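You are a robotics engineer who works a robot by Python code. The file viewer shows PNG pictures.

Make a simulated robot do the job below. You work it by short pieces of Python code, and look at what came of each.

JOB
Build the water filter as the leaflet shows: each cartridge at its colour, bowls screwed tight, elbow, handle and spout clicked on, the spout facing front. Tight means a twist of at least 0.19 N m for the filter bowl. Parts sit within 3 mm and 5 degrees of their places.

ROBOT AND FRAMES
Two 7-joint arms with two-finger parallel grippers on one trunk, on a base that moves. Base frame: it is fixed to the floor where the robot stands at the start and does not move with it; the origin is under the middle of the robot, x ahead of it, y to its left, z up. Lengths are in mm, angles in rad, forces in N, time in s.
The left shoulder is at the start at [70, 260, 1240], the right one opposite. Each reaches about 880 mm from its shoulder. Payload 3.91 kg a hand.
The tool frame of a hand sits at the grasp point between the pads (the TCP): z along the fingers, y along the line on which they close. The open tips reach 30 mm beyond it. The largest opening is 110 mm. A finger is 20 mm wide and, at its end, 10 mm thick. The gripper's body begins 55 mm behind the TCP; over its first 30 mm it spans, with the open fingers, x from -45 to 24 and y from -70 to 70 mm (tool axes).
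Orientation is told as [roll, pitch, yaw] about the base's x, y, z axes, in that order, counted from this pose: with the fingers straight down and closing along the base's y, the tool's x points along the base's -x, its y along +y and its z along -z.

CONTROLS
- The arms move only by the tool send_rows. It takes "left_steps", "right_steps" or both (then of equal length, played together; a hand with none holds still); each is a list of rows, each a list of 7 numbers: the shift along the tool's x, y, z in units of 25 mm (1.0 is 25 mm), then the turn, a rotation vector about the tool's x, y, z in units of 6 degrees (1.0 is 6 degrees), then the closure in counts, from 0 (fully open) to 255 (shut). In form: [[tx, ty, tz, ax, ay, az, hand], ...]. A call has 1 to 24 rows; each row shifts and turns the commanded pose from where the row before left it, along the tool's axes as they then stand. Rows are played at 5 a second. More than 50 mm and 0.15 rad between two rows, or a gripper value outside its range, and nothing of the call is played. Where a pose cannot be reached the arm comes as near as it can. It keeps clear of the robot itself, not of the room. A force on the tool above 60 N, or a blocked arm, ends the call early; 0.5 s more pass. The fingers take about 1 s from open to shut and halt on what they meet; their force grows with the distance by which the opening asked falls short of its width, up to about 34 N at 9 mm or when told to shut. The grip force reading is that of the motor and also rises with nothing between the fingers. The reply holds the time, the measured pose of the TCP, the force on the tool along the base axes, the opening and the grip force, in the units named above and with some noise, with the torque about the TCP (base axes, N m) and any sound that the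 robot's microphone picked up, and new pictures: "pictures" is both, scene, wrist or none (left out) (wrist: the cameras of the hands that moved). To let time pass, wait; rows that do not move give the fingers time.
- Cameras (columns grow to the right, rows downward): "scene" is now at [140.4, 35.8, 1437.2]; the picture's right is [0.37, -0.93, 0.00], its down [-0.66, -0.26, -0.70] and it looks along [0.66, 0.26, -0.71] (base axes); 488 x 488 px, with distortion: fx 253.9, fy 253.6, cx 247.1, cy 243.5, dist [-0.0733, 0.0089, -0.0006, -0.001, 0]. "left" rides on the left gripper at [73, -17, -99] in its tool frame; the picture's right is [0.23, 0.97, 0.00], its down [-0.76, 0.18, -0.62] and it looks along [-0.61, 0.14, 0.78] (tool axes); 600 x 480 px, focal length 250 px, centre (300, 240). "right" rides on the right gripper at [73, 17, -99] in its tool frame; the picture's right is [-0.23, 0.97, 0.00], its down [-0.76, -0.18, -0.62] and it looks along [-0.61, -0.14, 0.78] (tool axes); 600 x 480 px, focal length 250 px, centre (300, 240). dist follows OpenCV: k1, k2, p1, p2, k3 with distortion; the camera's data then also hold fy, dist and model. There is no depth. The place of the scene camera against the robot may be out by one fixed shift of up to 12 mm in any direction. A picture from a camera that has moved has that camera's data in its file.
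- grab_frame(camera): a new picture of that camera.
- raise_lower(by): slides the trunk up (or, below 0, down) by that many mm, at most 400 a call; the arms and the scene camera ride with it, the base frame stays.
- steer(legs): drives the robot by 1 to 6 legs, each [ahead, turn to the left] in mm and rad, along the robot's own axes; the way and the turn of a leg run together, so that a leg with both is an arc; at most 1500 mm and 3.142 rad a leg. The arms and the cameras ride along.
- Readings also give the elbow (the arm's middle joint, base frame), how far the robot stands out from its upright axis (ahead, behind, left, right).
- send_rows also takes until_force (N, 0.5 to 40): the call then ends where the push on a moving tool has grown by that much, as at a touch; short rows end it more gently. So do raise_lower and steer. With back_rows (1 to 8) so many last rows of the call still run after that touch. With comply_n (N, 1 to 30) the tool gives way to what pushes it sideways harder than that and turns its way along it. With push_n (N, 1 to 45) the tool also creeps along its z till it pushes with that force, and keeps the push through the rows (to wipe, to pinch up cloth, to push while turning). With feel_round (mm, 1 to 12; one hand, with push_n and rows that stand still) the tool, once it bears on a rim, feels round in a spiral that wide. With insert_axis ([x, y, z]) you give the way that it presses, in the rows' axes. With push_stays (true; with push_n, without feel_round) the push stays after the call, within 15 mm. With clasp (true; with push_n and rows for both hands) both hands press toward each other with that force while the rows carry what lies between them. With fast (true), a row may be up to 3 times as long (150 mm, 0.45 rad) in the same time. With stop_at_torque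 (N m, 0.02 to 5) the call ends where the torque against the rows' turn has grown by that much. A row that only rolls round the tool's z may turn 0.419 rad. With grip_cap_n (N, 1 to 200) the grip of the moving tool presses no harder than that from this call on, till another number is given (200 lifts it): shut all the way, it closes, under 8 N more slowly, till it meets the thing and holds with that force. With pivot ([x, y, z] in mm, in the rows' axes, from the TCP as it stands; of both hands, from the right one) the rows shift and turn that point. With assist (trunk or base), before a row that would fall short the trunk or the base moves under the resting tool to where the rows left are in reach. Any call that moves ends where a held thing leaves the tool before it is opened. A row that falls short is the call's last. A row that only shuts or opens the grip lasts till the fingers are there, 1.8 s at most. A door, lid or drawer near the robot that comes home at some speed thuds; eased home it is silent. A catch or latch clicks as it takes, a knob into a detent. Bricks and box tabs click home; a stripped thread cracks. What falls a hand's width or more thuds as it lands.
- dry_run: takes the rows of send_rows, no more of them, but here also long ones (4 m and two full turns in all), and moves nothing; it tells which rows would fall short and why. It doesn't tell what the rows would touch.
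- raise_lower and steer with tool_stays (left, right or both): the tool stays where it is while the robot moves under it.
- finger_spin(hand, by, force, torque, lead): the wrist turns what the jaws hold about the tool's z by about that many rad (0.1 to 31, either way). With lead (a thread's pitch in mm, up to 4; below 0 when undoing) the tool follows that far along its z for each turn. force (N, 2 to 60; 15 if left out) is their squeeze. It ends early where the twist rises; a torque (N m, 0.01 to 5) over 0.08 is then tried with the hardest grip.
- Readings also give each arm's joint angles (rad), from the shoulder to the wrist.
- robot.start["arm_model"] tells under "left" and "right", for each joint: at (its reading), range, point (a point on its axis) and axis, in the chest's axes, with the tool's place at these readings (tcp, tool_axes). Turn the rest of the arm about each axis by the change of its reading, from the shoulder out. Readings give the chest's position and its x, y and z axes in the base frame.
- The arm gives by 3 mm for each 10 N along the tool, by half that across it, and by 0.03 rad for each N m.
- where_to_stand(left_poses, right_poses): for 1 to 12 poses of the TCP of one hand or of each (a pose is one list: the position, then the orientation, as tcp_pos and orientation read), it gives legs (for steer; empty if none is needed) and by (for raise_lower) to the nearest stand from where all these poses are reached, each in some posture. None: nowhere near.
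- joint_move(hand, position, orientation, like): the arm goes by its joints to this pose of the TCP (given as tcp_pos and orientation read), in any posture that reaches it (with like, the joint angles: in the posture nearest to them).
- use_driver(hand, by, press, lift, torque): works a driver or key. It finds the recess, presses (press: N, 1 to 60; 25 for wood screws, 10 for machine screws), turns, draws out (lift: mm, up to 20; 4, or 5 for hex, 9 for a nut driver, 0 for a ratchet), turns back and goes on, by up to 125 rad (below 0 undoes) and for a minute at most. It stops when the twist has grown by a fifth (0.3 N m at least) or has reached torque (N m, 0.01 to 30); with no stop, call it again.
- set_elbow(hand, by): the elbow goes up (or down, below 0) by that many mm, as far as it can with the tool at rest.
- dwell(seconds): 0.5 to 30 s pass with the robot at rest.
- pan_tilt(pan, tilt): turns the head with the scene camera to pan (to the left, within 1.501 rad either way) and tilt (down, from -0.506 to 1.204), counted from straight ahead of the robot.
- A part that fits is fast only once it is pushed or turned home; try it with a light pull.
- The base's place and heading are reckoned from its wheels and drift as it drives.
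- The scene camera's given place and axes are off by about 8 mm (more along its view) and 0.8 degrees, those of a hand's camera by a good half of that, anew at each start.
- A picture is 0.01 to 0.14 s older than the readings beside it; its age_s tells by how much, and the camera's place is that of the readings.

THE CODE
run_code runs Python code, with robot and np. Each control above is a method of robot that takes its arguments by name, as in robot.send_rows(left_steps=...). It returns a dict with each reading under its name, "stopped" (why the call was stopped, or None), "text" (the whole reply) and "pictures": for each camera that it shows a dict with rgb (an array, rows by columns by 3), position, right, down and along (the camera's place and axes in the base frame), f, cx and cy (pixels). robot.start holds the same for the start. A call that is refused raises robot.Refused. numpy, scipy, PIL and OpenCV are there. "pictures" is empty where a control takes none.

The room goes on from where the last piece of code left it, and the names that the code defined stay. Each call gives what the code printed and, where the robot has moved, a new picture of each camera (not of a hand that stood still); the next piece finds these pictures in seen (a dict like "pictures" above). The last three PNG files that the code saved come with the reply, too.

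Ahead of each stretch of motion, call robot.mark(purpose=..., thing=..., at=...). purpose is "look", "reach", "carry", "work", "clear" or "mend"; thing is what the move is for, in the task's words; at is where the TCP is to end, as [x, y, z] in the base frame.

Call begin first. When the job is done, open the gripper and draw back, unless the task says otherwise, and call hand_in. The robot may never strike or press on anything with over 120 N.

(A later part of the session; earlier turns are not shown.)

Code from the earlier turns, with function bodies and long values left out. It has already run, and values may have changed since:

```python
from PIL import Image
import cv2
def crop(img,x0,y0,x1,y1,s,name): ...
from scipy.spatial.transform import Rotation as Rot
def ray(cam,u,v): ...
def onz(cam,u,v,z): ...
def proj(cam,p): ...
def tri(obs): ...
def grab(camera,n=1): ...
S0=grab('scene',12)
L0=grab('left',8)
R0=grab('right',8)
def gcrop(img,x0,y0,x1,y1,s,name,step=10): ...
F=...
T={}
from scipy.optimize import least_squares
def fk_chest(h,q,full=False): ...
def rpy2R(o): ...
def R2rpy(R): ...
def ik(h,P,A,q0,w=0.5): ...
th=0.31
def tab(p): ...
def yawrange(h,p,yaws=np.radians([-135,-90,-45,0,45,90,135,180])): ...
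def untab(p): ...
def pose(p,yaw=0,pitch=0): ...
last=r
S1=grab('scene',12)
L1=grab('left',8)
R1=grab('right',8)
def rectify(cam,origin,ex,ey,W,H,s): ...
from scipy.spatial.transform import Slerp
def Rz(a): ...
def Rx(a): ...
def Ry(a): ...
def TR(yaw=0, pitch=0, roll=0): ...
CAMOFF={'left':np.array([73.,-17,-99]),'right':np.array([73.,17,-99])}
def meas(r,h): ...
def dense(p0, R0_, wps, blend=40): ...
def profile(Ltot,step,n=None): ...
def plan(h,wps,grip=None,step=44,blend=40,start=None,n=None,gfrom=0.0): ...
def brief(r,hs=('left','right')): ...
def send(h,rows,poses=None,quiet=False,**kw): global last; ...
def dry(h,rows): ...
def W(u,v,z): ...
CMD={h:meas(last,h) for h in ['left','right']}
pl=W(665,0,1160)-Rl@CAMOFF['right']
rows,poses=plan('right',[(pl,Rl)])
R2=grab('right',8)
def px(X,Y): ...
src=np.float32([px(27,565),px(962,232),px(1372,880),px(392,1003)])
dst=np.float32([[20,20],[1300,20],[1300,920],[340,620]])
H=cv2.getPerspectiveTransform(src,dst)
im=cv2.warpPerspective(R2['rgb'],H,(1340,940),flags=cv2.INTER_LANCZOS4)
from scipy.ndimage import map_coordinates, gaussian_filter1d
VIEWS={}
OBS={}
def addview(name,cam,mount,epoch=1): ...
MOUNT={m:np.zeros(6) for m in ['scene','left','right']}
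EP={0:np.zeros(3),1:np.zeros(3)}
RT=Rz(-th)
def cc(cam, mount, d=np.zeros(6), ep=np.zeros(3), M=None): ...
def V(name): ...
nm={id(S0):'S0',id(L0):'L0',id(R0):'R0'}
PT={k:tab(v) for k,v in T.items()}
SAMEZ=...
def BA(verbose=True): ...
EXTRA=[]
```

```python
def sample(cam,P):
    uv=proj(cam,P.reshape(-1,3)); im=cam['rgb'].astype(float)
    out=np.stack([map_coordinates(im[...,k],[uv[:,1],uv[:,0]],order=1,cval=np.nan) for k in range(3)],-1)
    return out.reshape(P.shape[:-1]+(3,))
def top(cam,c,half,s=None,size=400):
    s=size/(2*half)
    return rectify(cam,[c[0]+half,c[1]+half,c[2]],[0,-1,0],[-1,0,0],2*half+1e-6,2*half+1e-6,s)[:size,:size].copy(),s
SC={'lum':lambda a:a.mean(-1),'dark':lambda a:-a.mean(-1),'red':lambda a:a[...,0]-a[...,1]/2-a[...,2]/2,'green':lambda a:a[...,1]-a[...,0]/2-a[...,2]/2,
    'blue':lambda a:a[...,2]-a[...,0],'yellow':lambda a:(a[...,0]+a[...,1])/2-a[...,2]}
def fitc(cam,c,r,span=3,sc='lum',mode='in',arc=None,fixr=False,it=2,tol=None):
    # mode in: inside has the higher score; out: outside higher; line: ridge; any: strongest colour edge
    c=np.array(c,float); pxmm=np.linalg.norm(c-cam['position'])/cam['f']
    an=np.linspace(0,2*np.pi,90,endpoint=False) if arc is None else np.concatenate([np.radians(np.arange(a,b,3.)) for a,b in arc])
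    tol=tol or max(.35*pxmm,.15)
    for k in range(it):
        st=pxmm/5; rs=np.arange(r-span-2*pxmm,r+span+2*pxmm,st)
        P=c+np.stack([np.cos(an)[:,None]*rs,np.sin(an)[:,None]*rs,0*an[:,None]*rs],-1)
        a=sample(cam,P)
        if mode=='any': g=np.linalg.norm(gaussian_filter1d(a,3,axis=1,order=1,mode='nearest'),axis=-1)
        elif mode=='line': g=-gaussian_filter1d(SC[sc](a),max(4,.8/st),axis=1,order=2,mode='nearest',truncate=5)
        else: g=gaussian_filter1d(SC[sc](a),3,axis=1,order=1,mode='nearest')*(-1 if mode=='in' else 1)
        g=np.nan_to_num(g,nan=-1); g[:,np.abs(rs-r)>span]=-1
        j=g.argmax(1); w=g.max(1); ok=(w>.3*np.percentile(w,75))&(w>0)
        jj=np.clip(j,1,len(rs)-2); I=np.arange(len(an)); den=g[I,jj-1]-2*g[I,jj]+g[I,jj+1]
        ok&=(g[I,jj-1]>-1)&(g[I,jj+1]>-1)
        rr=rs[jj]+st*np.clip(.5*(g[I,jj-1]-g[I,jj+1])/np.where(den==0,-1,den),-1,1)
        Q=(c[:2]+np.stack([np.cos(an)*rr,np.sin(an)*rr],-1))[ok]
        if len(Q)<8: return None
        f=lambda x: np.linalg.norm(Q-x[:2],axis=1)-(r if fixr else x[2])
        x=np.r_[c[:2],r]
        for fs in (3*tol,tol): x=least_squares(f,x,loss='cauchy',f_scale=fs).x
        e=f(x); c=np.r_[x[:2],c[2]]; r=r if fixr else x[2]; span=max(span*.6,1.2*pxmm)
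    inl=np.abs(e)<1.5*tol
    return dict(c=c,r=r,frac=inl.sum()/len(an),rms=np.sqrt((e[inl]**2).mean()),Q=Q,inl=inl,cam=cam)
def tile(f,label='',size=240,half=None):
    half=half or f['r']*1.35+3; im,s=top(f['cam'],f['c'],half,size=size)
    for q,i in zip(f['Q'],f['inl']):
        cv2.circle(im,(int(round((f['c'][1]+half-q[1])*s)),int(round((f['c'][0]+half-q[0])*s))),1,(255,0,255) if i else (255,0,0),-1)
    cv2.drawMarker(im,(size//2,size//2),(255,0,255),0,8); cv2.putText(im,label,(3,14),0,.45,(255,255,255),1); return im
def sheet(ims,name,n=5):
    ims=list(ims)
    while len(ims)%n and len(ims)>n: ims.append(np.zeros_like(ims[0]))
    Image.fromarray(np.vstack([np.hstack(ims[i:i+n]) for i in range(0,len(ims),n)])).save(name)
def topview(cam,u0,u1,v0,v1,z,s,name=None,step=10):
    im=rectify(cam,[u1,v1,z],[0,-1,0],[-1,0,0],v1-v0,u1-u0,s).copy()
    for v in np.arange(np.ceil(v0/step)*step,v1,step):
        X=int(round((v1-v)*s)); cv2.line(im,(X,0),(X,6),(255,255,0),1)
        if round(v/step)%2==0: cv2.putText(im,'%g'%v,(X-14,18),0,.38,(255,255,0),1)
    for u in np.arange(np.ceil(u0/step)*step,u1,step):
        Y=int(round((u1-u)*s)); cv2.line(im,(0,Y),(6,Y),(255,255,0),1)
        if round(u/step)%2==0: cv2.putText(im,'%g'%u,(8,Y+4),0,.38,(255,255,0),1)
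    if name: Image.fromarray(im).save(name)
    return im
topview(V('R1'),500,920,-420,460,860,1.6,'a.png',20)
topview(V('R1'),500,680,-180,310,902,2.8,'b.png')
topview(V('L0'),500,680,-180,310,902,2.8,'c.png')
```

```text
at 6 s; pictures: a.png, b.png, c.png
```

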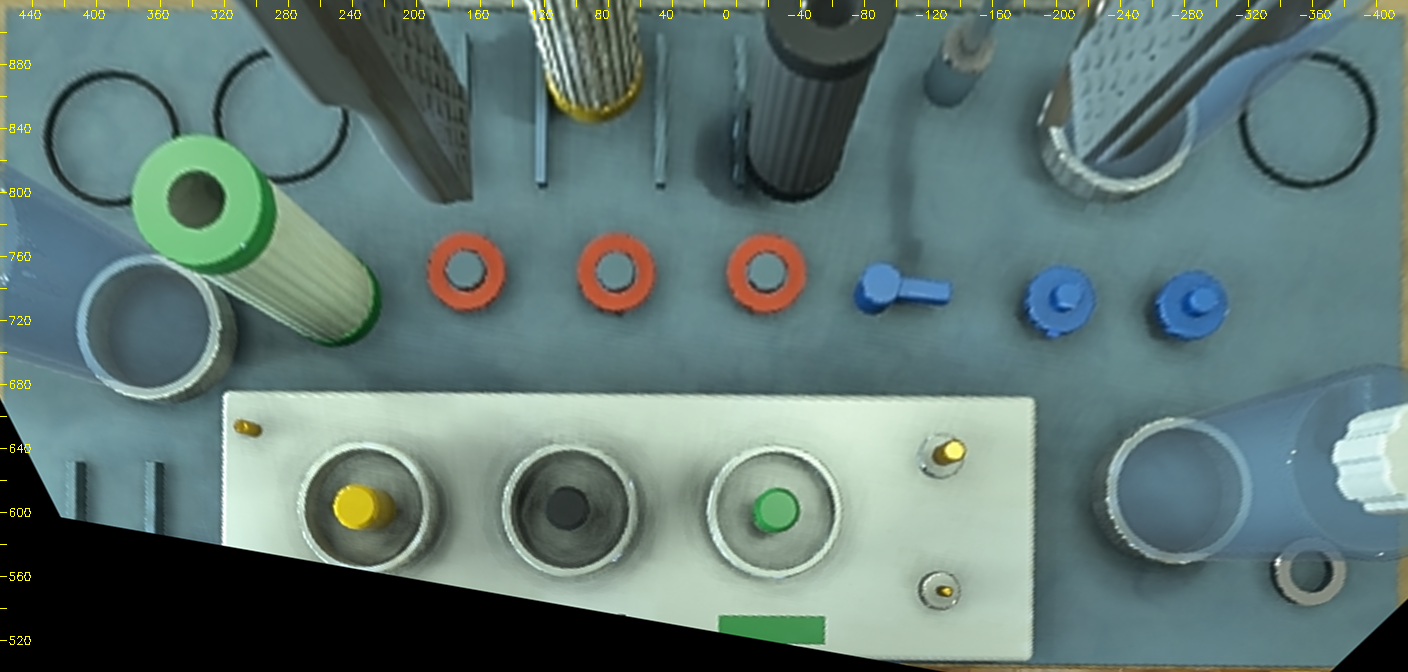

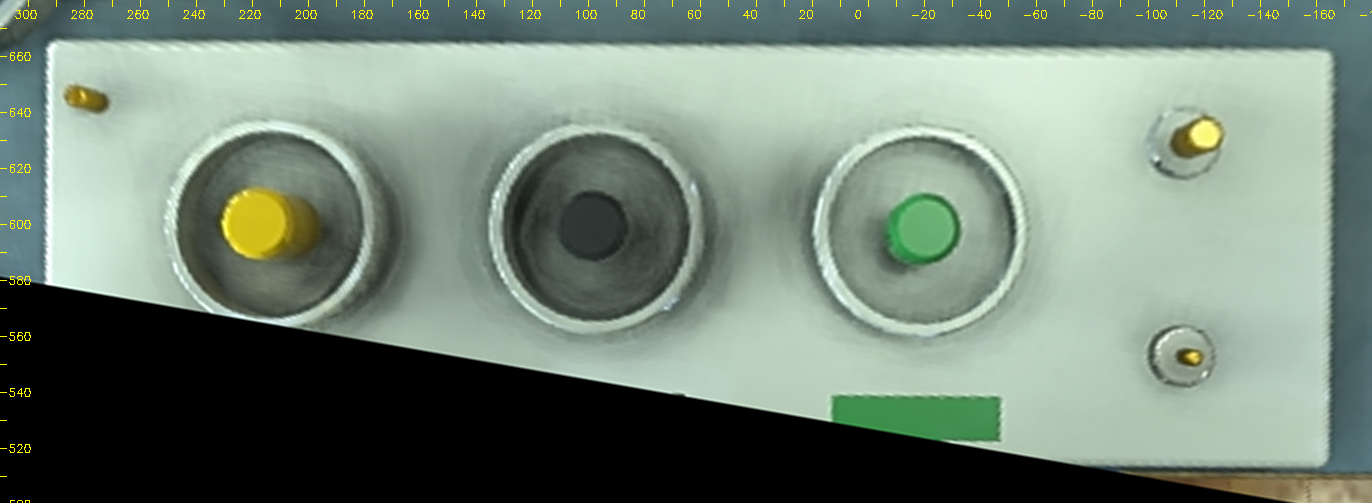

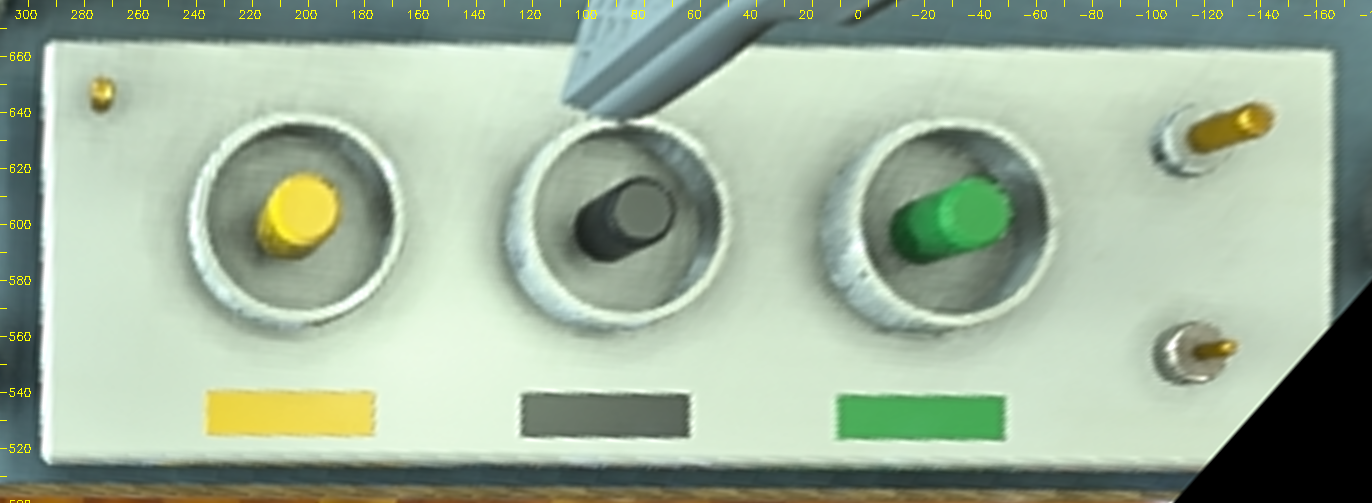

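```python
PT.update(or1=np.array([833,392,862.]),or2=np.array([847,285,862.]),or3=np.array([845,-357,862.]),red3=np.array([741,-17,878.]),kcart=np.array([825,-35,989.6]),
  ylab=np.array([532.5,206,902.]),klab=np.array([532,93,902.]),glab=np.array([531,-19,902.]),ysock=np.array([597.8,207.7,915]),ksock=np.array([597,94.7,915]),gsock=np.array([596,-17.4,915]))
FE={'or1':dict(r=40,sc='dark',mode='line',span=5),'or2':dict(r=40,sc='dark',mode='line',span=5),'or3':dict(r=40,sc='dark',mode='line',span=5),
 'red1':dict(r=23,sc='red'),'red2':dict(r=23,sc='red'),'red3':dict(r=23,sc='red'),
 'gcart':dict(r=11.5,mode='out',sc='green'),'ycart':dict(r=11.5,mode='out',sc='yellow'),
 'ysock':dict(r=33,mode='out',sc='lum'),'ksock':dict(r=33,mode='out',sc='lum'),'gsock':dict(r=33,mode='out',sc='lum'),
 'ylab':dict(lab='yellow'),'klab':dict(lab='dark'),'glab':dict(lab='green')}
def fitlab(cam,c,sc):
    s=4; us=np.arange(-14,14.01,1/s); vs=np.arange(-37,37.01,1/s)
    P=np.array(c)+np.stack([us[:,None]+0*vs,0*us[:,None]+vs,0*us[:,None]+0*vs],-1); a=SC[sc](sample(cam,P))
    if np.isnan(a).any(): return None
    def edges(pr,x):
        g=gaussian_filter1d(pr,2,order=1); out=[]
        for sg in (1,-1):
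            j=(sg*g).argmax(); w=np.clip(sg*g-.3*sg*g[j],0,None)*(np.abs(x-x[j])<4); out.append((w*x).sum()/w.sum())
        return out
    eu=edges(a[:,np.abs(vs)<22].mean(1),us); ev=edges(a[np.abs(us)<4].mean(0),vs)
    if abs(eu[1]-eu[0]-16)>2.5 or abs(ev[1]-ev[0]-60)>3: return None
    return dict(c=np.array(c)+[np.mean(eu),np.mean(ev),0],size=(eu[1]-eu[0],ev[1]-ev[0]))
def auto(view,keys=None,show=None,minfrac=.55):
    cam=V(view); ims=[]; out={}
    for k in (keys or FE):
        uv=proj(cam,PT[k]); H,Wd=cam['rgb'].shape[:2]
        if (PT[k]-cam['position'])@cam['along']<20 or not(5<uv[0]<Wd-5 and 5<uv[1]<H-5): continue
        sg=.25 if VIEWS[view]['mount']!='scene' else .3
        if 'lab' in FE[k]:
            f=fitlab(cam,PT[k],FE[k]['lab'])
            if f: OBS[(view,k)]=(*proj(cam,f['c']),sg*.8); out[k]=np.round(np.r_[f['c'][:2]-PT[k][:2],f['size']],1).tolist()
            continue
        f=fitc(cam,PT[k],**FE[k])
        if f and f['frac']>minfrac and abs(f['r']-FE[k]['r'])<2:
            OBS[(view,k)]=(*proj(cam,f['c']),sg/f['frac']**2); out[k]=np.round(np.r_[f['c'][:2]-PT[k][:2],f['r'],f['frac']],2).tolist(); ims.append(tile(f,view+' '+k,200))
    print(view,out); return ims
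ims=[]
for v in VIEWS: ims+=auto(v)
sheet(ims,'a.png',8)
```

```text
S0 {'or1': [1.34, -4.79, 39.87, 0.72], 'or3': [0.19, 5.49, 39.87, 0.76], 'red1': [-1.16, -0.26, 24.11, 1.0], 'red2': [-1.36, 0.17, 24.09, 0.93], 'red3': [-0.64, 0.44, 24.23, 0.92], 'gcart': [-1.86, -0.54, 11.63, 1.0], 'ycart': [-2.92, -0.67, 11.33, 1.0], 'ysock': [1.58, 0.62, 31.62, 1.0], 'ksock': [1.38, 1.17, 31.72, 1.0], 'gsock': [1.54, 0.42, 31.74, 0.92], 'ylab': [-0.2, 2.4, 15.0, 59.2], 'klab': [-0.7, 2.8, 15.0, 59.6], 'glab': [-0.5, 2.3, 14.5, 59.1]}
L0 {'or2': [0.99, -6.05, 40.1, 0.73], 'or3': [-0.7, -1.27, 39.97, 0.66], 'red1': [0.55, 0.0, 23.21, 1.0], 'red2': [0.29, 0.03, 23.29, 0.72], 'gcart': [0.52, -0.45, 12.55, 1.0], 'ysock': [1.24, -1.71, 32.49, 1.0], 'ksock': [1.27, -1.68, 32.49, 0.99], 'gsock': [1.54, -2.6, 32.41, 1.0], 'ylab': [0.0, 0.7, 15.5, 59.9], 'klab': [-0.2, 1.0, 15.9, 60.3], 'glab': [0.0, 0.4, 15.1, 59.4]}
R0 {'or3': [3.14, 5.07, 40.24, 0.59], 'red1': [0.07, -1.04, 23.42, 1.0], 'red2': [0.17, -0.38, 23.34, 1.0], 'ycart': [0.55, 0.11, 12.65, 1.0], 'ksock': [2.2, 1.26, 32.34, 1.0], 'gsock': [2.59, 0.66, 32.41, 1.0], 'klab': [0.5, 3.0, 15.7, 60.1], 'glab': [0.7, 2.6, 14.9, 59.5]}
S1 {'or1': [3.61, -2.38, 39.92, 0.74], 'or2': [3.32, -0.39, 40.05, 0.56], 'or3': [0.86, 5.9, 40.07, 1.0], 'red1': [2.1, 1.46, 23.55, 1.0], 'red2': [1.73, 1.43, 23.52, 1.0], 'red3': [1.96, 1.58, 23.55, 1.0], 'gcart': [1.94, 1.37, 12.19, 1.0], 'ycart': [1.72, 0.58, 12.26, 1.0], 'ysock': [2.97, 2.03, 32.08, 0.99], 'ksock': [2.71, 2.0, 32.11, 0.94], 'gsock': [2.81, 1.49, 32.19, 1.0], 'ylab': [1.5, 3.6, 15.6, 59.4], 'klab': [0.6, 3.9, 15.3, 59.6], 'glab': [0.6, 3.4, 15.0, 59.9]}
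L1 {'or1': [0.96, -9.8, 40.14, 0.97], 'red1': [1.62, 0.82, 23.52, 0.62], 'red2': [1.01, 0.75, 23.41, 0.73], 'gcart': [1.28, -0.25, 12.81, 1.0], 'ysock': [1.36, -2.29, 32.59, 0.68]}
R1 {'or1': [-0.75, -3.72, 39.95, 0.8], 'or2': [-0.36, -1.84, 39.96, 0.61], 'or3': [-1.23, 1.63, 40.34, 0.83], 'red1': [0.73, -0.3, 23.09, 1.0], 'red2': [0.68, -0.06, 23.14, 1.0], 'red3': [1.0, 0.23, 23.23, 1.0], 'gcart': [0.21, 0.06, 12.57, 1.0], 'ycart': [0.41, 0.2, 12.7, 1.0], 'ysock': [1.04, 0.05, 32.4, 0.87], 'ksock': [0.97, 0.51, 32.42, 1.0], 'gsock': [1.05, -0.13, 32.61, 1.0]}
at 6 s; pictures: a.png
```

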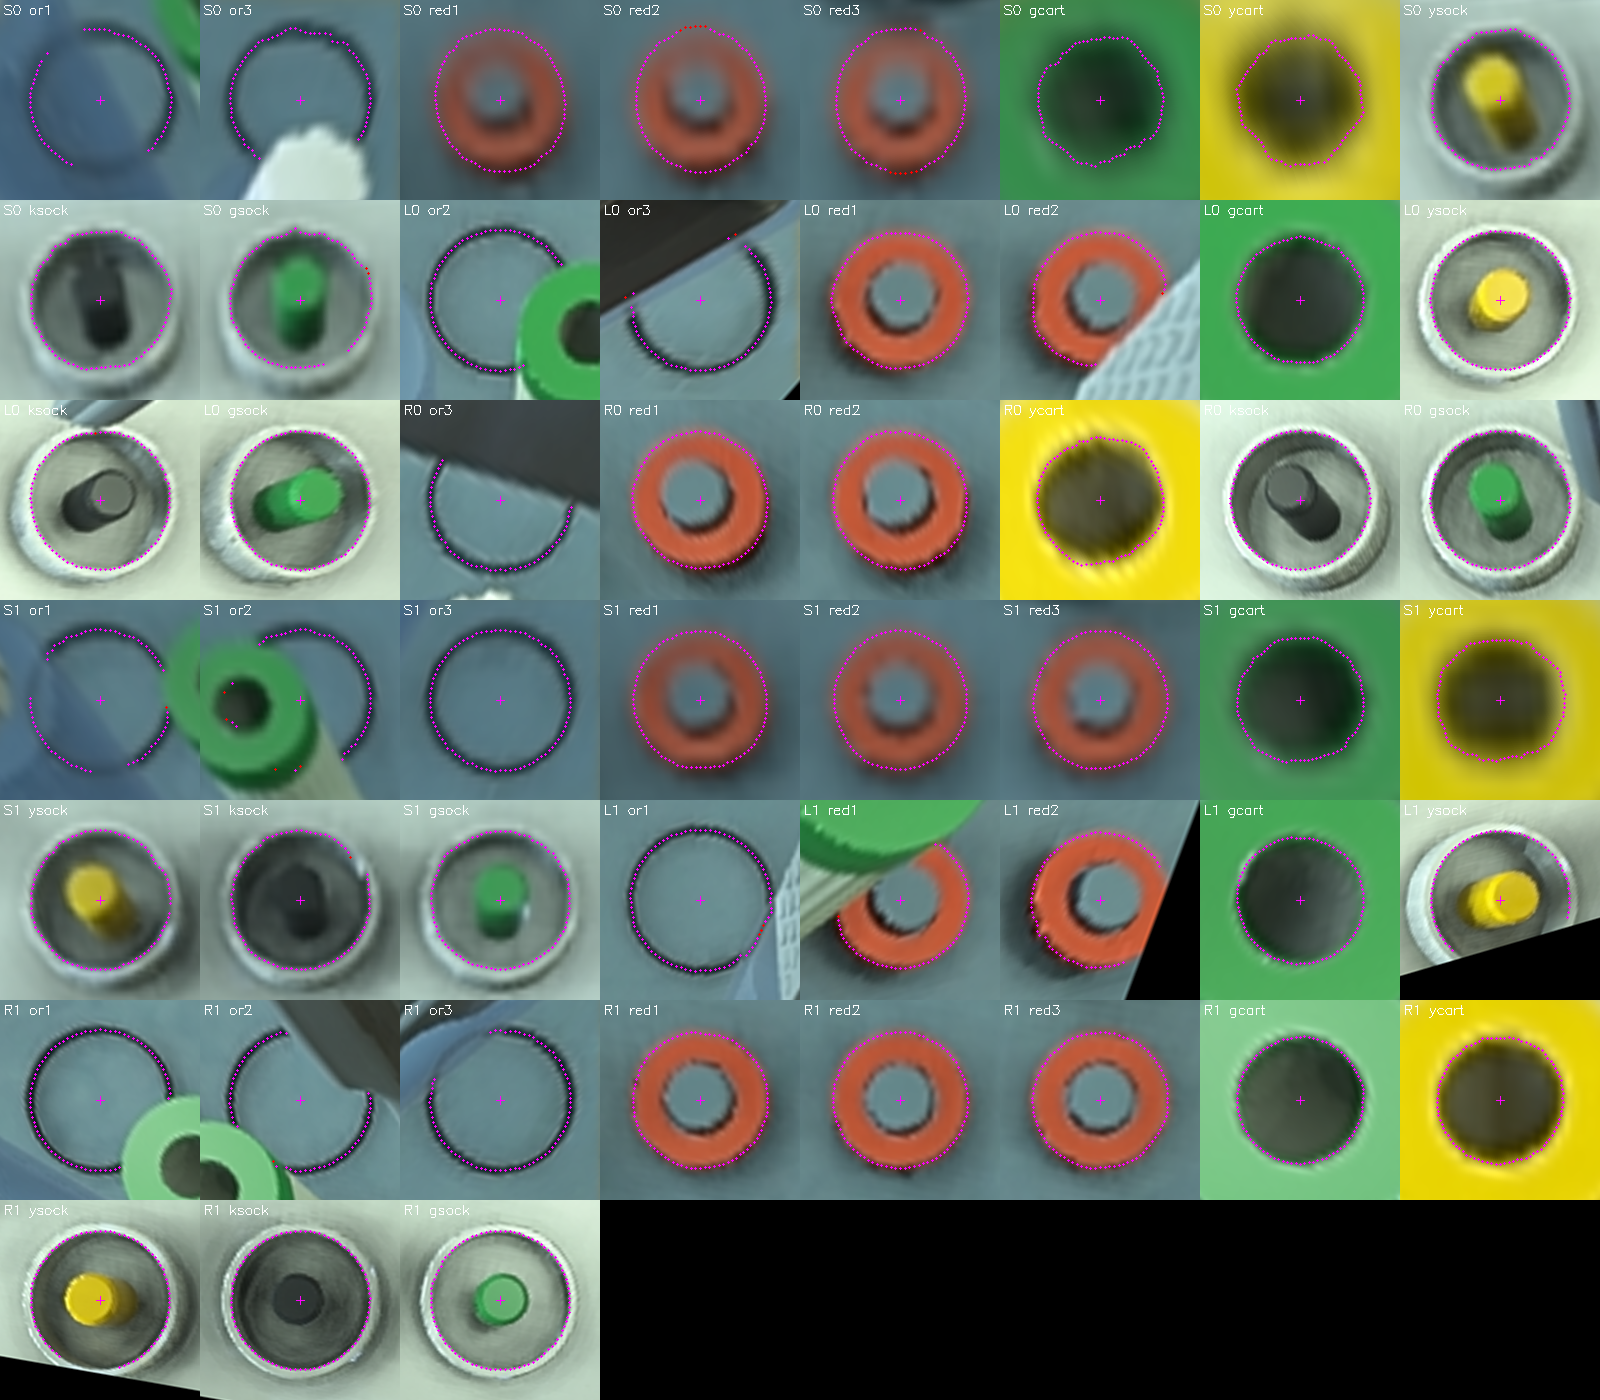

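```python
SAMEZ[4]=['ylab','klab','glab']
BA(2)
def toolcam(cam,h,P,R,M=None):
    c=cc(cam,h,M=M); Rt=RT@R; pt=RT@P
    d=dict(c); d.update(position=Rt.T@(c['position']-pt),right=Rt.T@c['right'],down=Rt.T@c['down'],along=Rt.T@c['along']); return d
NOM={}
for h,c in [('left',L0),('right',R0)]:
    P,R=meas(robot.start,h); t=toolcam(c,h,P,R,np.zeros(6)); print(h,np.round(t['position'],2),np.round(t['right'],4),np.round(t['down'],4),np.round(t['along'],4))
    NOM[h]=t
P,R=meas(last,'right'); t=toolcam(R2,'right',P,R,np.zeros(6)); print(np.round(t['position'],2),np.round(t['right'],4),np.round(t['down'],4),np.round(t['along'],4))
def zoom(cam,uv,half=25,s=8,pts=[]):
    M=np.array([[s,0,s*(half-uv[0])],[0,s,s*(half-uv[1])]],float)
    im=cv2.warpAffine(cam['rgb'],M,(int(2*half*s),int(2*half*s)),flags=cv2.INTER_CUBIC)
    for x in range(int(uv[0]-half)//5*5+5,int(uv[0]+half),5):
        X=int(round(s*(x-uv[0]+half))); cv2.line(im,(X,0),(X,6),(255,255,0),1)
        if x%10==0: cv2.putText(im,str(x),(X-12,18),0,.38,(255,255,0),1)
    for y in range(int(uv[1]-half)//5*5+5,int(uv[1]+half),5):
        Y=int(round(s*(y-uv[1]+half))); cv2.line(im,(0,Y),(6,Y),(255,255,0),1)
        if y%10==0: cv2.putText(im,str(y),(8,Y+4),0,.38,(255,255,0),1)
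    for p in pts: cv2.drawMarker(im,tuple(int(round(a)) for a in M@[p[0],p[1],1]),(255,0,255),0,9)
    return im
ims=[]
for h,c in [('left',L0),('right',R0)]:
    P,R=meas(robot.start,h); t=toolcam(c,h,P,R)
    for sg in (-1,1):
        pts=proj(t,[[10,55*sg,30],[-10,55*sg,30],[10,65*sg,30],[10,55*sg,10],[-10,55*sg,10]]); print(h,sg,np.round(pts,1).tolist())
        ims.append(zoom(c,pts[:3].mean(0),35,8,pts))
sheet(ims,'a.png',2)
```

```text
scene [ 3.5  2.6 -1. ] [ 0.0034 -0.0067 -0.0157]
left [0.9 0.5 0.7] [-0.0018 -0.0008  0.0037]
right [ 0.9 -1.  -2.4] [0.0003 0.0077 0.0093]
EP {0: array([ 1.318e+00,  2.378e+00, -2.000e-03])}
S0 30 rms 0.50 d [-1.4 -1.7  0.4] [-0.4  0.3 -0.5] [('cap2', np.float64(1.1))]
L0 24 rms 0.29 d [0.1 0.2 0.2] [ 0.2 -0.7  0.3] []
R0 18 rms 0.42 d [-0.  -0.1  0.1] [-0.3 -0.2 -0. ] [('bowlR_top', np.float64(1.2))]
S1 18 rms 0.65 d [ 1.5  1.3 -0.6] [ 0.2 -0.7  1.5] [('mat_FL', np.float64(1.6)), ('mat_FR', np.float64(1.7)), ('base_FL', np.float64(1.0))]
L1 10 rms 0.31 d [-0.  -0.2 -0.2] [-0.3  0.5 -0.5] []
R1 22 rms 0.49 d [-0.1  0.1 -0.1] [ 0.9  0.4 -0.1] [('spoutpeg', np.float64(1.0)), ('cap2', np.float64(1.1)), ('bowlR_top', np.float64(1.3))]
base_FL [515.  294.7 903.8] [2.7 2.4 4.7]
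base_BL [664.1 293.9 903.8] [3.1 2.4 4.7]
base_BR [ 660.3 -162.3  903.8] [3.4 4.2 4.7]
base_FR [ 513.2 -161.   903.8] [3.  4.1 4.7]
ypeg [597.1 208.5 926.5] [2.7 2.2 4.5]
kpeg [596.6  95.9 926.5] [2.8 2.4 4.5]
gpeg [595.6 -15.9 926.5] [2.9 3.  4.5]
spoutpeg [ 626.  -108.7  927.8] [3.1 3.8 4.6]
handlepeg [ 552.3 -109.2  917.9] [2.9 3.7 4.7]
elbowpeg [641.6 275.1 917.3] [3.  2.4 4.9]
mat_FL [511.  456.1 862.6] [2.8 3.1 5.3]
mat_FR [ 503.9 -403.6  862.7] [3.9 6.5 5.3]
gcart [728.4 248.1 991. ] [3.3 2.3 4. ]
ycart [865.5  88.3 991. ] [4.4 2.8 4. ]
bowlL_top [ 704.4  350.3 1026.3] [4.9 2.9 5.6]
bowlR_top [ 609.5 -256.9 1027. ] [3.3 5.  4. ]
ring [ 561.6 -343.7  875.3] [3.5 5.9 5.3]
cap1 [551.3 335.1 891.7] [2.7 2.5 5.1]
cap2 [ 723.8 -188.9  888.1] [4.  4.6 5.1]
red1 [742.2 164.3 879. ] [3.6 2.4 4.9]
red2 [741.4  74.6 879.1] [3.6 2.7 4.9]
or1 [826.9 383.3 871.1] [4.3 2.9 5. ]
or2 [840.5 279.8 871.1] [4.5 2.7 5. ]
or3 [ 836.6 -344.5  871.1] [4.9 6.2 5. ]
red3 [740.9 -15.3 879. ] [3.7 3.2 4.9]
ylab [532.1 208.2 904.9] [2.6 2.1 4.6]
klab [531.2  96.4 904.9] [2.6 2.4 4.6]
glab [530.4 -15.5 904.9] [2.7 3.  4.6]
ysock [597.9 207.7 918.8] [2.7 2.2 4.5]
ksock [597.   95.9 918.8] [2.8 2.4 4.5]
gsock [596.2 -16.  918.8] [2.8 3.  4.5]
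left [ 73.  -18.5 -99.2] [2.268e-01 9.739e-01 7.000e-04] [-0.7623  0.178  -0.6223] [-0.6062  0.1406  0.7828]
right [  71.42   15.53 -100.31] [-0.2262  0.9741  0.0013] [-0.7619 -0.1761 -0.6233] [-0.6069 -0.142   0.782 ]
[ 73.03  15.72 -99.86] [-2.278e-01  9.737e-01 -8.000e-04] [-0.7622 -0.1788 -0.6221] [-0.6059 -0.1411  0.7829]
left -1 [[205.1, 166.2], [205.3, 198.5], [185.6, 162.1], [192.5, 182.8], [194.0, 217.5]]
left 1 [[394.8, 206.0], [380.7, 232.2], [410.1, 209.2], [405.9, 225.4], [389.4, 252.8]]
right -1 [[206.0, 206.2], [220.0, 232.0], [190.9, 209.5], [195.6, 225.3], [211.9, 252.2]]
right 1 [[392.0, 165.2], [392.1, 196.9], [410.9, 161.0], [404.3, 181.3], [403.4, 215.3]]
at 6 s; pictures: a.png
```

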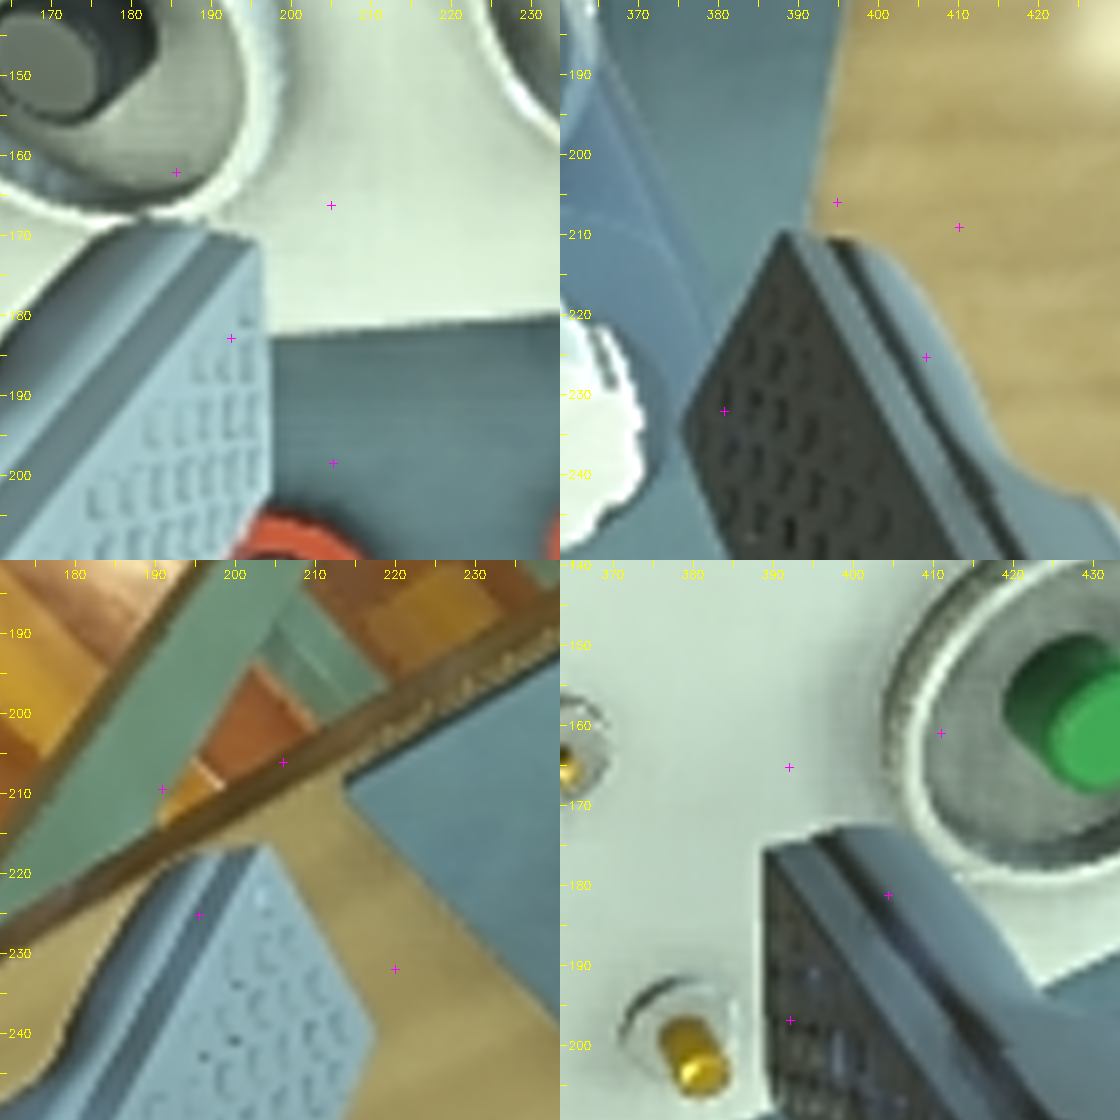

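```python
def fk(r,h):
    P,A=fk_chest(h,r[h+'_joint angles']); C=np.array(r['chest axes']).T
    return np.array(r['chest position'])+C@P, C@A
for nme,r,cs in [('start',robot.start,dict(left=L0,right=R0)),('last',last,dict(right=R2))]:
    for h,c in cs.items():
        P,R=meas(r,h); Pf,Rf=fk(r,h); print(nme,h,P,np.round(Pf,1),np.round(np.array(c['position'])-Rf@CAMOFF[h],1))
print(seen['right']['position'],R2['position'],CMD['right'][0], last['chest position'],last['chest axes'])
g=robot.grab_frame(camera='right'); print(g.keys(), g['pictures']['right']['position'])
ims=[zoom(L0,p,16,8) for p in [(103,298),(201,310),(402,336),(473,345)]]+[zoom(R0,p,16,8) for p in [(119,352),(185,342),(373,314),(462,301)]]
ims+=[zoom(L1,p,16,8) for p in [(195,171),(197,202),(388,210),(376,235)]]+[zoom(R1,p,16,8) for p in [(203,217),(217,240),(389,176),(389,205)]]
sheet(ims,'a.png',4)
```

```text
start left [ 447.8  446.4 1195.2] [ 449.2  445.9 1194.9] [ 447.8  444.8 1195.4]
start right [ 455.8  -20.7 1201.3] [ 457.   -21.3 1201.2] [ 457.7  -22.  1202.8]
last right [ 759.   213.6 1154.4] [ 757.2  213.5 1154. ] [ 758.6  212.4 1154.6]
[ 635.   201.8 1160.5] [ 635.   201.8 1160.5] [ 756.882817    213.34493977 1153.92645709] [174.9, 69.0, 1240.2] [[0.9331, 0.3596, -0.0002], [-0.3596, 0.9331, -0.0002], [0.0001, 0.0002, 1.0]]
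dict_keys(['stopped', 'text', 'taken', 'pictures']) [ 635.   201.8 1160.5]
at 6 s; pictures: a.png
```

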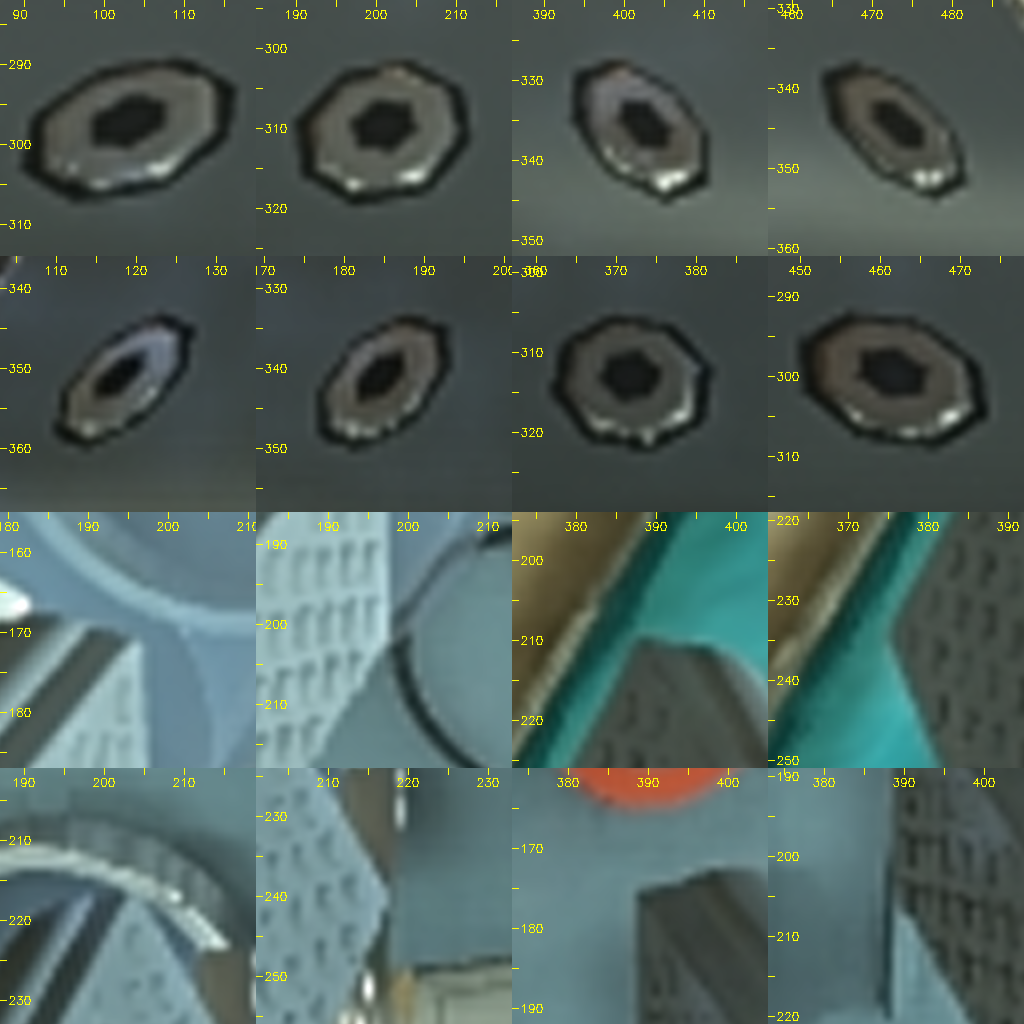

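```python
def nomcam(h):
    s=1 if h=='right' else -1
    A=np.array([[-0.227*s,0.9739,0],[-0.7623,-0.1778*s,-0.6222],[-0.606,-0.1412*s,0.7828]])
    return dict(position=CAMOFF[h],right=A[0],down=A[1],along=A[2],f=249.8,cx=300.,cy=240.)
def tcam(h,M=None,rgb=None):
    c=cc(nomcam(h),h,M=M); d=dict(c)
    for k in ['position','right','down','along']: d[k]=RT.T@c[k]
    d['rgb']=rgb; return d
TIP={'left':[(196.2,170.7),(197.5,202.3),(388.3,209.3),(375.3,235)],'right':[(203.3,216.5),(217.5,240.3),(388.5,175.7),(389.2,205.5)]}
SCR={'left':[(103,297.3),(201,309.7),(402.6,335.7),(473.3,344.3)],'right':[(118,351),(184.6,341),(372.1,312.8),(461.3,299.7)]}
def finger_res(P,ix,M):
    out=[]; hw,tz,op=P[ix['_tip']]; sx,sy1,sy2=P[ix['_scr']]; sz=P[ix['_scr2']]
    for h in ['left','right']:
        c=tcam(h,M[h]); o=P[ix['_o'+h]]
        out.append(((proj(c,np.array([[hw,-op,tz],[-hw,-op,tz],[hw,op,tz],[-hw,op,tz]])+o)-TIP[h])/.5).ravel())
        out.append(((proj(c,np.array([[sx,-sy1,sz[0]],[sx,-sy2,sz[1]],[sx,sy2,sz[1]],[sx,sy1,sz[0]]])+o)-SCR[h])/.3).ravel())
        out.append(o/.7)
    out.append([(hw-10)/.6,(tz-30)/.5,(op-55)/.3,(sx-24)/5,sz[2]])
    return np.concatenate(out)
PT.update(_tip=np.array([10,30,55.]),_scr=np.array([22,50,28.]),_scr2=np.array([-62,-62,0.]),_oleft=np.zeros(3),_oright=np.zeros(3))
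for k in ['_tip','_scr','_scr2','_oleft','_oright']: OBS[('x',k)]=(0,0,1); OBS[('y',k)]=(0,0,1)
EXTRA[:]=[finger_res]
for h in SCR:
    c=tcam(h); print([np.round(ray(c,*p)[0]+ray(c,*p)[1]*(22-ray(c,*p)[0][0])/ray(c,*p)[1][0],1) for p in SCR[h]])
BA(2)
nmz=list(PT); print(np.round(finger_res(np.array([PT[k] for k in nmz]),{k:i for i,k in enumerate(nmz)},MOUNT),1))
```

```text
[array([ 22. , -46.8, -65.1]), array([ 22. , -26.8, -65. ]), array([ 22. ,  22. , -64.9]), array([ 22. ,  42.3, -64.8])]
[array([ 22. , -44.7, -65.2]), array([ 22. , -24.8, -65.1]), array([ 22. ,  23.9, -64.8]), array([ 22. ,  43.8, -64.8])]
scene [ 1.8  5.4 -1.3] [ 0.003  -0.0064 -0.0132]
left [ 3.4 -1.3  1.3] [-0.0017 -0.0018  0.0071]
right [ 1.3 -3.9 -2.4] [0.002  0.0075 0.0122]
EP {0: array([ 0.353,  1.179, -0.002])}
S0 30 rms 0.50 d [-1.3 -1.1  0.3] [-0.1  0.1 -0.6] [('cap2', np.float64(1.1))]
L0 24 rms 0.30 d [0.1 0.2 0.3] [-0.3 -0.7  0.5] []
R0 18 rms 0.43 d [-0.1 -0.1  0. ] [-0.8  0.  -0. ] [('bowlR_top', np.float64(1.2))]
S1 18 rms 0.65 d [ 1.1  0.8 -0.6] [-0.  -0.4  1.5] [('mat_FL', np.float64(1.6)), ('mat_FR', np.float64(1.7)), ('base_FL', np.float64(1.0))]
L1 10 rms 0.31 d [ 0.  -0.1 -0.1] [-0.4  0.1 -0.2] []
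R1 22 rms 0.49 d [-0.1  0.1 -0.1] [ 0.7  0.4 -0.1] [('spoutpeg', np.float64(1.1)), ('cap2', np.float64(1.1)), ('bowlR_top', np.float64(1.3))]
base_FL [512.8 296.8 901.4] [1.4 1.2 1.9]
base_BL [662.1 295.7 901.4] [1.4 1.  1.9]
base_BR [ 657.  -161.   901.4] [1.6 1.7 1.9]
base_FR [ 509.8 -159.5  901.4] [1.4 1.6 1.9]
ypeg [594.7 210.3 924.2] [1.2 0.9 1.7]
kpeg [594.   97.4 924.2] [1.3 1.  1.7]
gpeg [592.7 -14.5 924.2] [1.3 1.2 1.7]
spoutpeg [ 622.9 -107.6  925.2] [1.4 1.6 2.1]
handlepeg [ 549.2 -107.8  915.3] [1.3 1.5 2.1]
elbowpeg [639.5 276.9 915. ] [1.5 1.2 2.6]
mat_FL [509.2 458.7 860.3] [1.4 1.2 2.8]
mat_FR [ 499.9 -401.9  860.3] [2.2 3.  2.8]
gcart [726.5 249.5 988.8] [1.2 0.8 1.5]
ycart [863.   89.  988.8] [1.8 1.  1.5]
bowlL_top [ 702.6  351.9 1024.4] [3.8 1.7 4.4]
bowlR_top [ 606.2 -256.1 1024.3] [1.4 2.2 2. ]
ring [ 557.9 -342.4  872.6] [1.6 2.7 2.8]
cap1 [549.3 337.2 889.3] [1.3 1.  2.6]
cap2 [ 720.5 -187.9  885.6] [2.  2.1 2.6]
red1 [739.9 165.8 876.6] [1.6 0.9 1.9]
red2 [738.9  75.9 876.6] [1.6 1.  1.9]
or1 [825.3 384.9 868.8] [1.9 1.1 2.1]
or2 [838.6 281.1 868.8] [2.1 1.2 2.1]
or3 [ 832.5 -343.2  868.8] [2.1 2.7 2.1]
red3 [738.  -14.1 876.6] [1.6 1.2 1.9]
ylab [529.7 210.1 902.5] [1.2 0.8 1.7]
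klab [528.5  98.2 902.5] [1.2 0.9 1.7]
glab [527.4 -13.9 902.5] [1.2 1.1 1.7]
ysock [595.6 209.5 916.4] [1.2 0.8 1.7]
ksock [594.4  97.4 916.4] [1.2 0.9 1.7]
gsock [593.3 -14.6 916.4] [1.2 1.1 1.7]
_tip [ 9.7 29.9 55. ] [0.1 0.5 0.3]
_scr [22.8 45.4 24.9] [0.5 0.5 0.3]
_scr2 [-62.3 -62.3  -0. ] [0.8 0.8 1. ]
_oleft [-0.3 -0.1 -0.3] [0.6 0.7 0.6]
_oright [ 0.1 -0.1  0.1] [0.6 0.7 0.6]
[ 0.3 -0.1 -0.1 -0.6  0.2  0.5 -0.3  0.   0.1 -0.1 -0.2  0.1  0.3 -0.7
 -0.2  0.7 -0.5 -0.2 -0.5  0.4 -0.4 -0.3  0.7  0.1 -0.2 -0.1  0.1  0.1
 -0.3 -0.  -0.2 -0.3  0.6  0.3 -0.2  0.1 -0.1  0.2 -0.5 -0.2  0.1 -0.2
 -0. ]
at 6 s; pictures: none, as the robot has not moved
```

```python
for k in ['cap3','elbow']: pass
print('top',tri([(V('S0'),379.8,260.3),(V('R0'),269.3,255.5)]))
print('tip',tri([(V('S0'),375.3,253.5),(V('R0'),277.8,262)]))
sheet([zoom(S0,(377,261),14,16),zoom(R0,(272,254),14,16),zoom(S1,(394,293),14,16)],'a.png',3)
for v in ['R0','R1','S1']:
    f=fitc(V(v),[606,-256,880],42,span=5,sc='lum',mode='line'); print(v,f['c'],f['r'],f['frac'])
topview(V('R0'),540,720,-410,-200,895,5,'b.png')
```

```text
top (array([ 646.20646922, -364.58226159,  887.25811633]), [array([ 0.1, -0. ]), array([ 0.1, -0.1])])
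tip (array([ 670.50963458, -357.60955107,  889.84725555]), [array([ 0.3, -0. ]), array([ 0.3, -0.2])])
R0 [ 607.86804379 -257.24966049  880.        ] 40.53013161260589 0.7888888888888889
R1 [ 607.17789714 -256.74179261  880.        ] 40.73994504367918 0.8666666666666667
S1 [ 607.85835872 -257.33937277  880.        ] 40.32413621989102 0.9888888888888889
at 6 s; pictures: a.png, b.png
```

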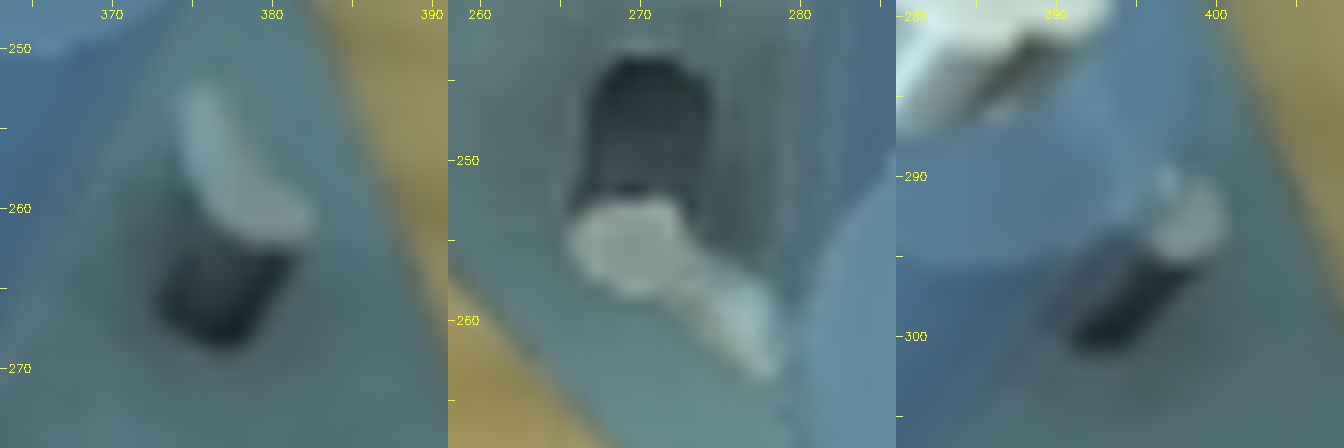

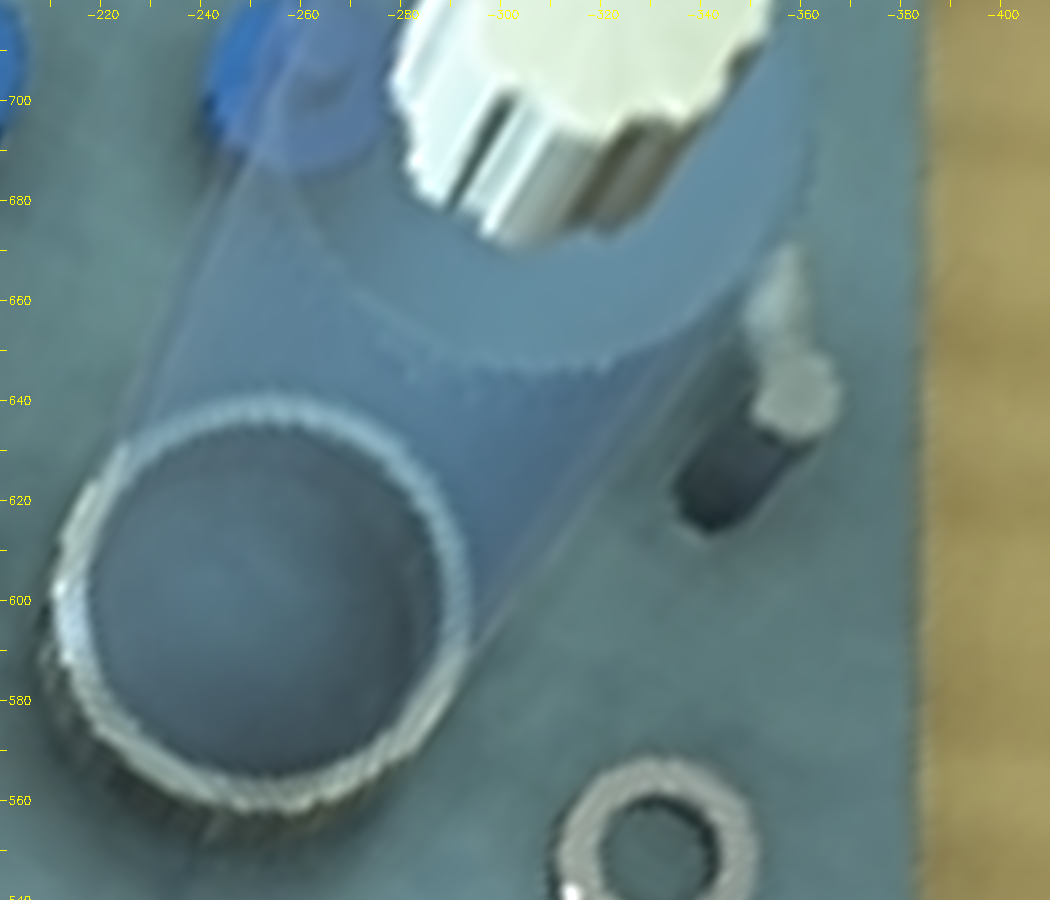

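```python
def boxpts(x,y,z,st=6):
    g=[np.linspace(a,b,max(2,int(abs(b-a)/st)+1)) for a,b in (x,y,z)]
    P=np.stack(np.meshgrid(*g,indexing='ij'),-1); m=np.zeros(P.shape[:3],bool); m[[0,-1]]=1; m[:,[0,-1]]=1; m[:,:,[0,-1]]=1
    return P[m]
def handpts(h,w):
    a=w/2; out={}
    out['finger']=np.vstack([boxpts((-10,10),(s*a,s*(a+10)),(8,30),4) for s in (1,-1)]+[boxpts((-11,11),(s*a,s*(a+14)),(-45,8),5) for s in (1,-1)]+[boxpts((-14,14),(s*a,s*(a+19)),(-70,-45)) for s in (1,-1)])
    out['body']=np.vstack([boxpts((-24,24),(-61,61),(-72,-55)),boxpts((-45,26),(-61,61),(-118,-65))])
    k=np.arange(200); zz=1-2*(k+.5)/200; sph=np.stack([np.sqrt(1-zz**2)*np.cos(k*2.39996),np.sqrt(1-zz**2)*np.sin(k*2.39996),zz],-1)
    out['cam']=sph*27+[80,19 if h=='right' else -19,-108]
    out['wrist']=np.vstack([sph*62+[0,0,-190],sph*46+[0,0,-135]])
    return out
MATZ=866
OB={'bowlR':[(607.5,-257,43,MATZ,1006),(607.5,-257,22,MATZ,1026)],'bowlL':[(703,352,43,MATZ,1006),(703,352,22,MATZ,1026)],'bowlB':[(829,-228,43,MATZ,1006),(829,-228,22,MATZ,1026)],
 'gcart':[(726.5,249.5,27,MATZ,990)],'ycart':[(863,89,27,MATZ,990)],'kcart':[(820,-33,27,MATZ,990)],
 'spout':[(862,-128,14,MATZ,900),(862,-128,7,MATZ,1050),(835,-133,12,1000,1050),(810,-138,12,980,1045),(785,-142,12,960,1020)]}
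def leafd(P): # signed distance to the leaning leaflet
    du=(913+(P[:,2]-866)*0.2)-P[:,0]; dv=np.abs(P[:,1]-3)-212; dz=P[:,2]-1170
    return np.where((dv<=0)&(dz<=0),du,np.sqrt(np.clip(du,0,None)**2+np.clip(dv,0,None)**2+np.clip(dz,0,None)**2))
def clear(h,poses,w,skip=(),held=None,thr=25):
    H=handpts(h,w)
    if held is not None: H['held']=held
    res={}; pp=[]
    for i,(p,R) in enumerate(poses):
        if i: pp.append(((p+poses[i-1][0])/2,Slerp([0,1],Rot.from_matrix([poses[i-1][1],R]))(.5).as_matrix(),i-.5))
        pp.append((p,R,i))
    for p,R,i in pp:
        for part,Q in H.items():
            P=(Q@R.T+p)@RT.T
            ds={'leaflet':leafd(P).min()}
            for k,cs in OB.items():
                if k in skip: continue
                d=1e9
                for u,v,r,z0,z1 in cs:
                    dr=np.hypot(P[:,0]-u,P[:,1]-v)-r; dz=np.maximum(P[:,2]-z1,z0-P[:,2])
                    d=min(d,np.where((dr<0)&(dz<0),np.maximum(dr,dz),np.hypot(np.clip(dr,0,None),np.clip(dz,0,None))).min())
                ds[k]=d
            for k,d in ds.items():
                if d<res.get(k,(1e9,))[0]: res[k]=(round(float(d),1),part,i)
    print('clear',{k:v for k,v in res.items() if v[0]<thr})
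def cnt(w): return float(np.clip(255*(1-w/110),0,255))
c=tcam('right')
for p in [(71,397),(535,344),(481,269),(112,326)]:
    o,d=ray(c,*p); print(np.round(o+d*(22.8-o[0])/d[0],1))
Re=TR(yaw=np.radians(-168),roll=np.radians(4))
def tipat(u,v,z,R,d=30): return W(u,v,z)-R[:,2]*d
pg=tipat(641,-360,879,Re)
clear('right',[(pg,Re)],40); clear('right',[(tipat(641,-360,879,TR(np.radians(-168))),TR(np.radians(-168)))],40)
ppre=pg-Re[:,2]*130
rows,poses=plan('right',[(W(700,-230,1150),TR(yaw=np.radians(-85),pitch=.2)),(pg-Re[:,2]*210,TR(yaw=np.radians(-160),roll=np.radians(4))),(ppre,Re)],grip=cnt(44))
dry('right',rows); clear('right',poses,110)
```

```text
[ 22.8 -52.  -73.1]
[ 22.8  52.8 -74. ]
[ 22.8  54.  -54.2]
[ 22.8 -53.6 -53. ]
clear {'bowlR': (9.7, 'body', 0)}
clear {'bowlR': (3.7, 'body', 0)}
dry 24 every row is in reach
clear {'bowlR': (11.2, 'finger', 23)}
at 6 s; pictures: scene
```

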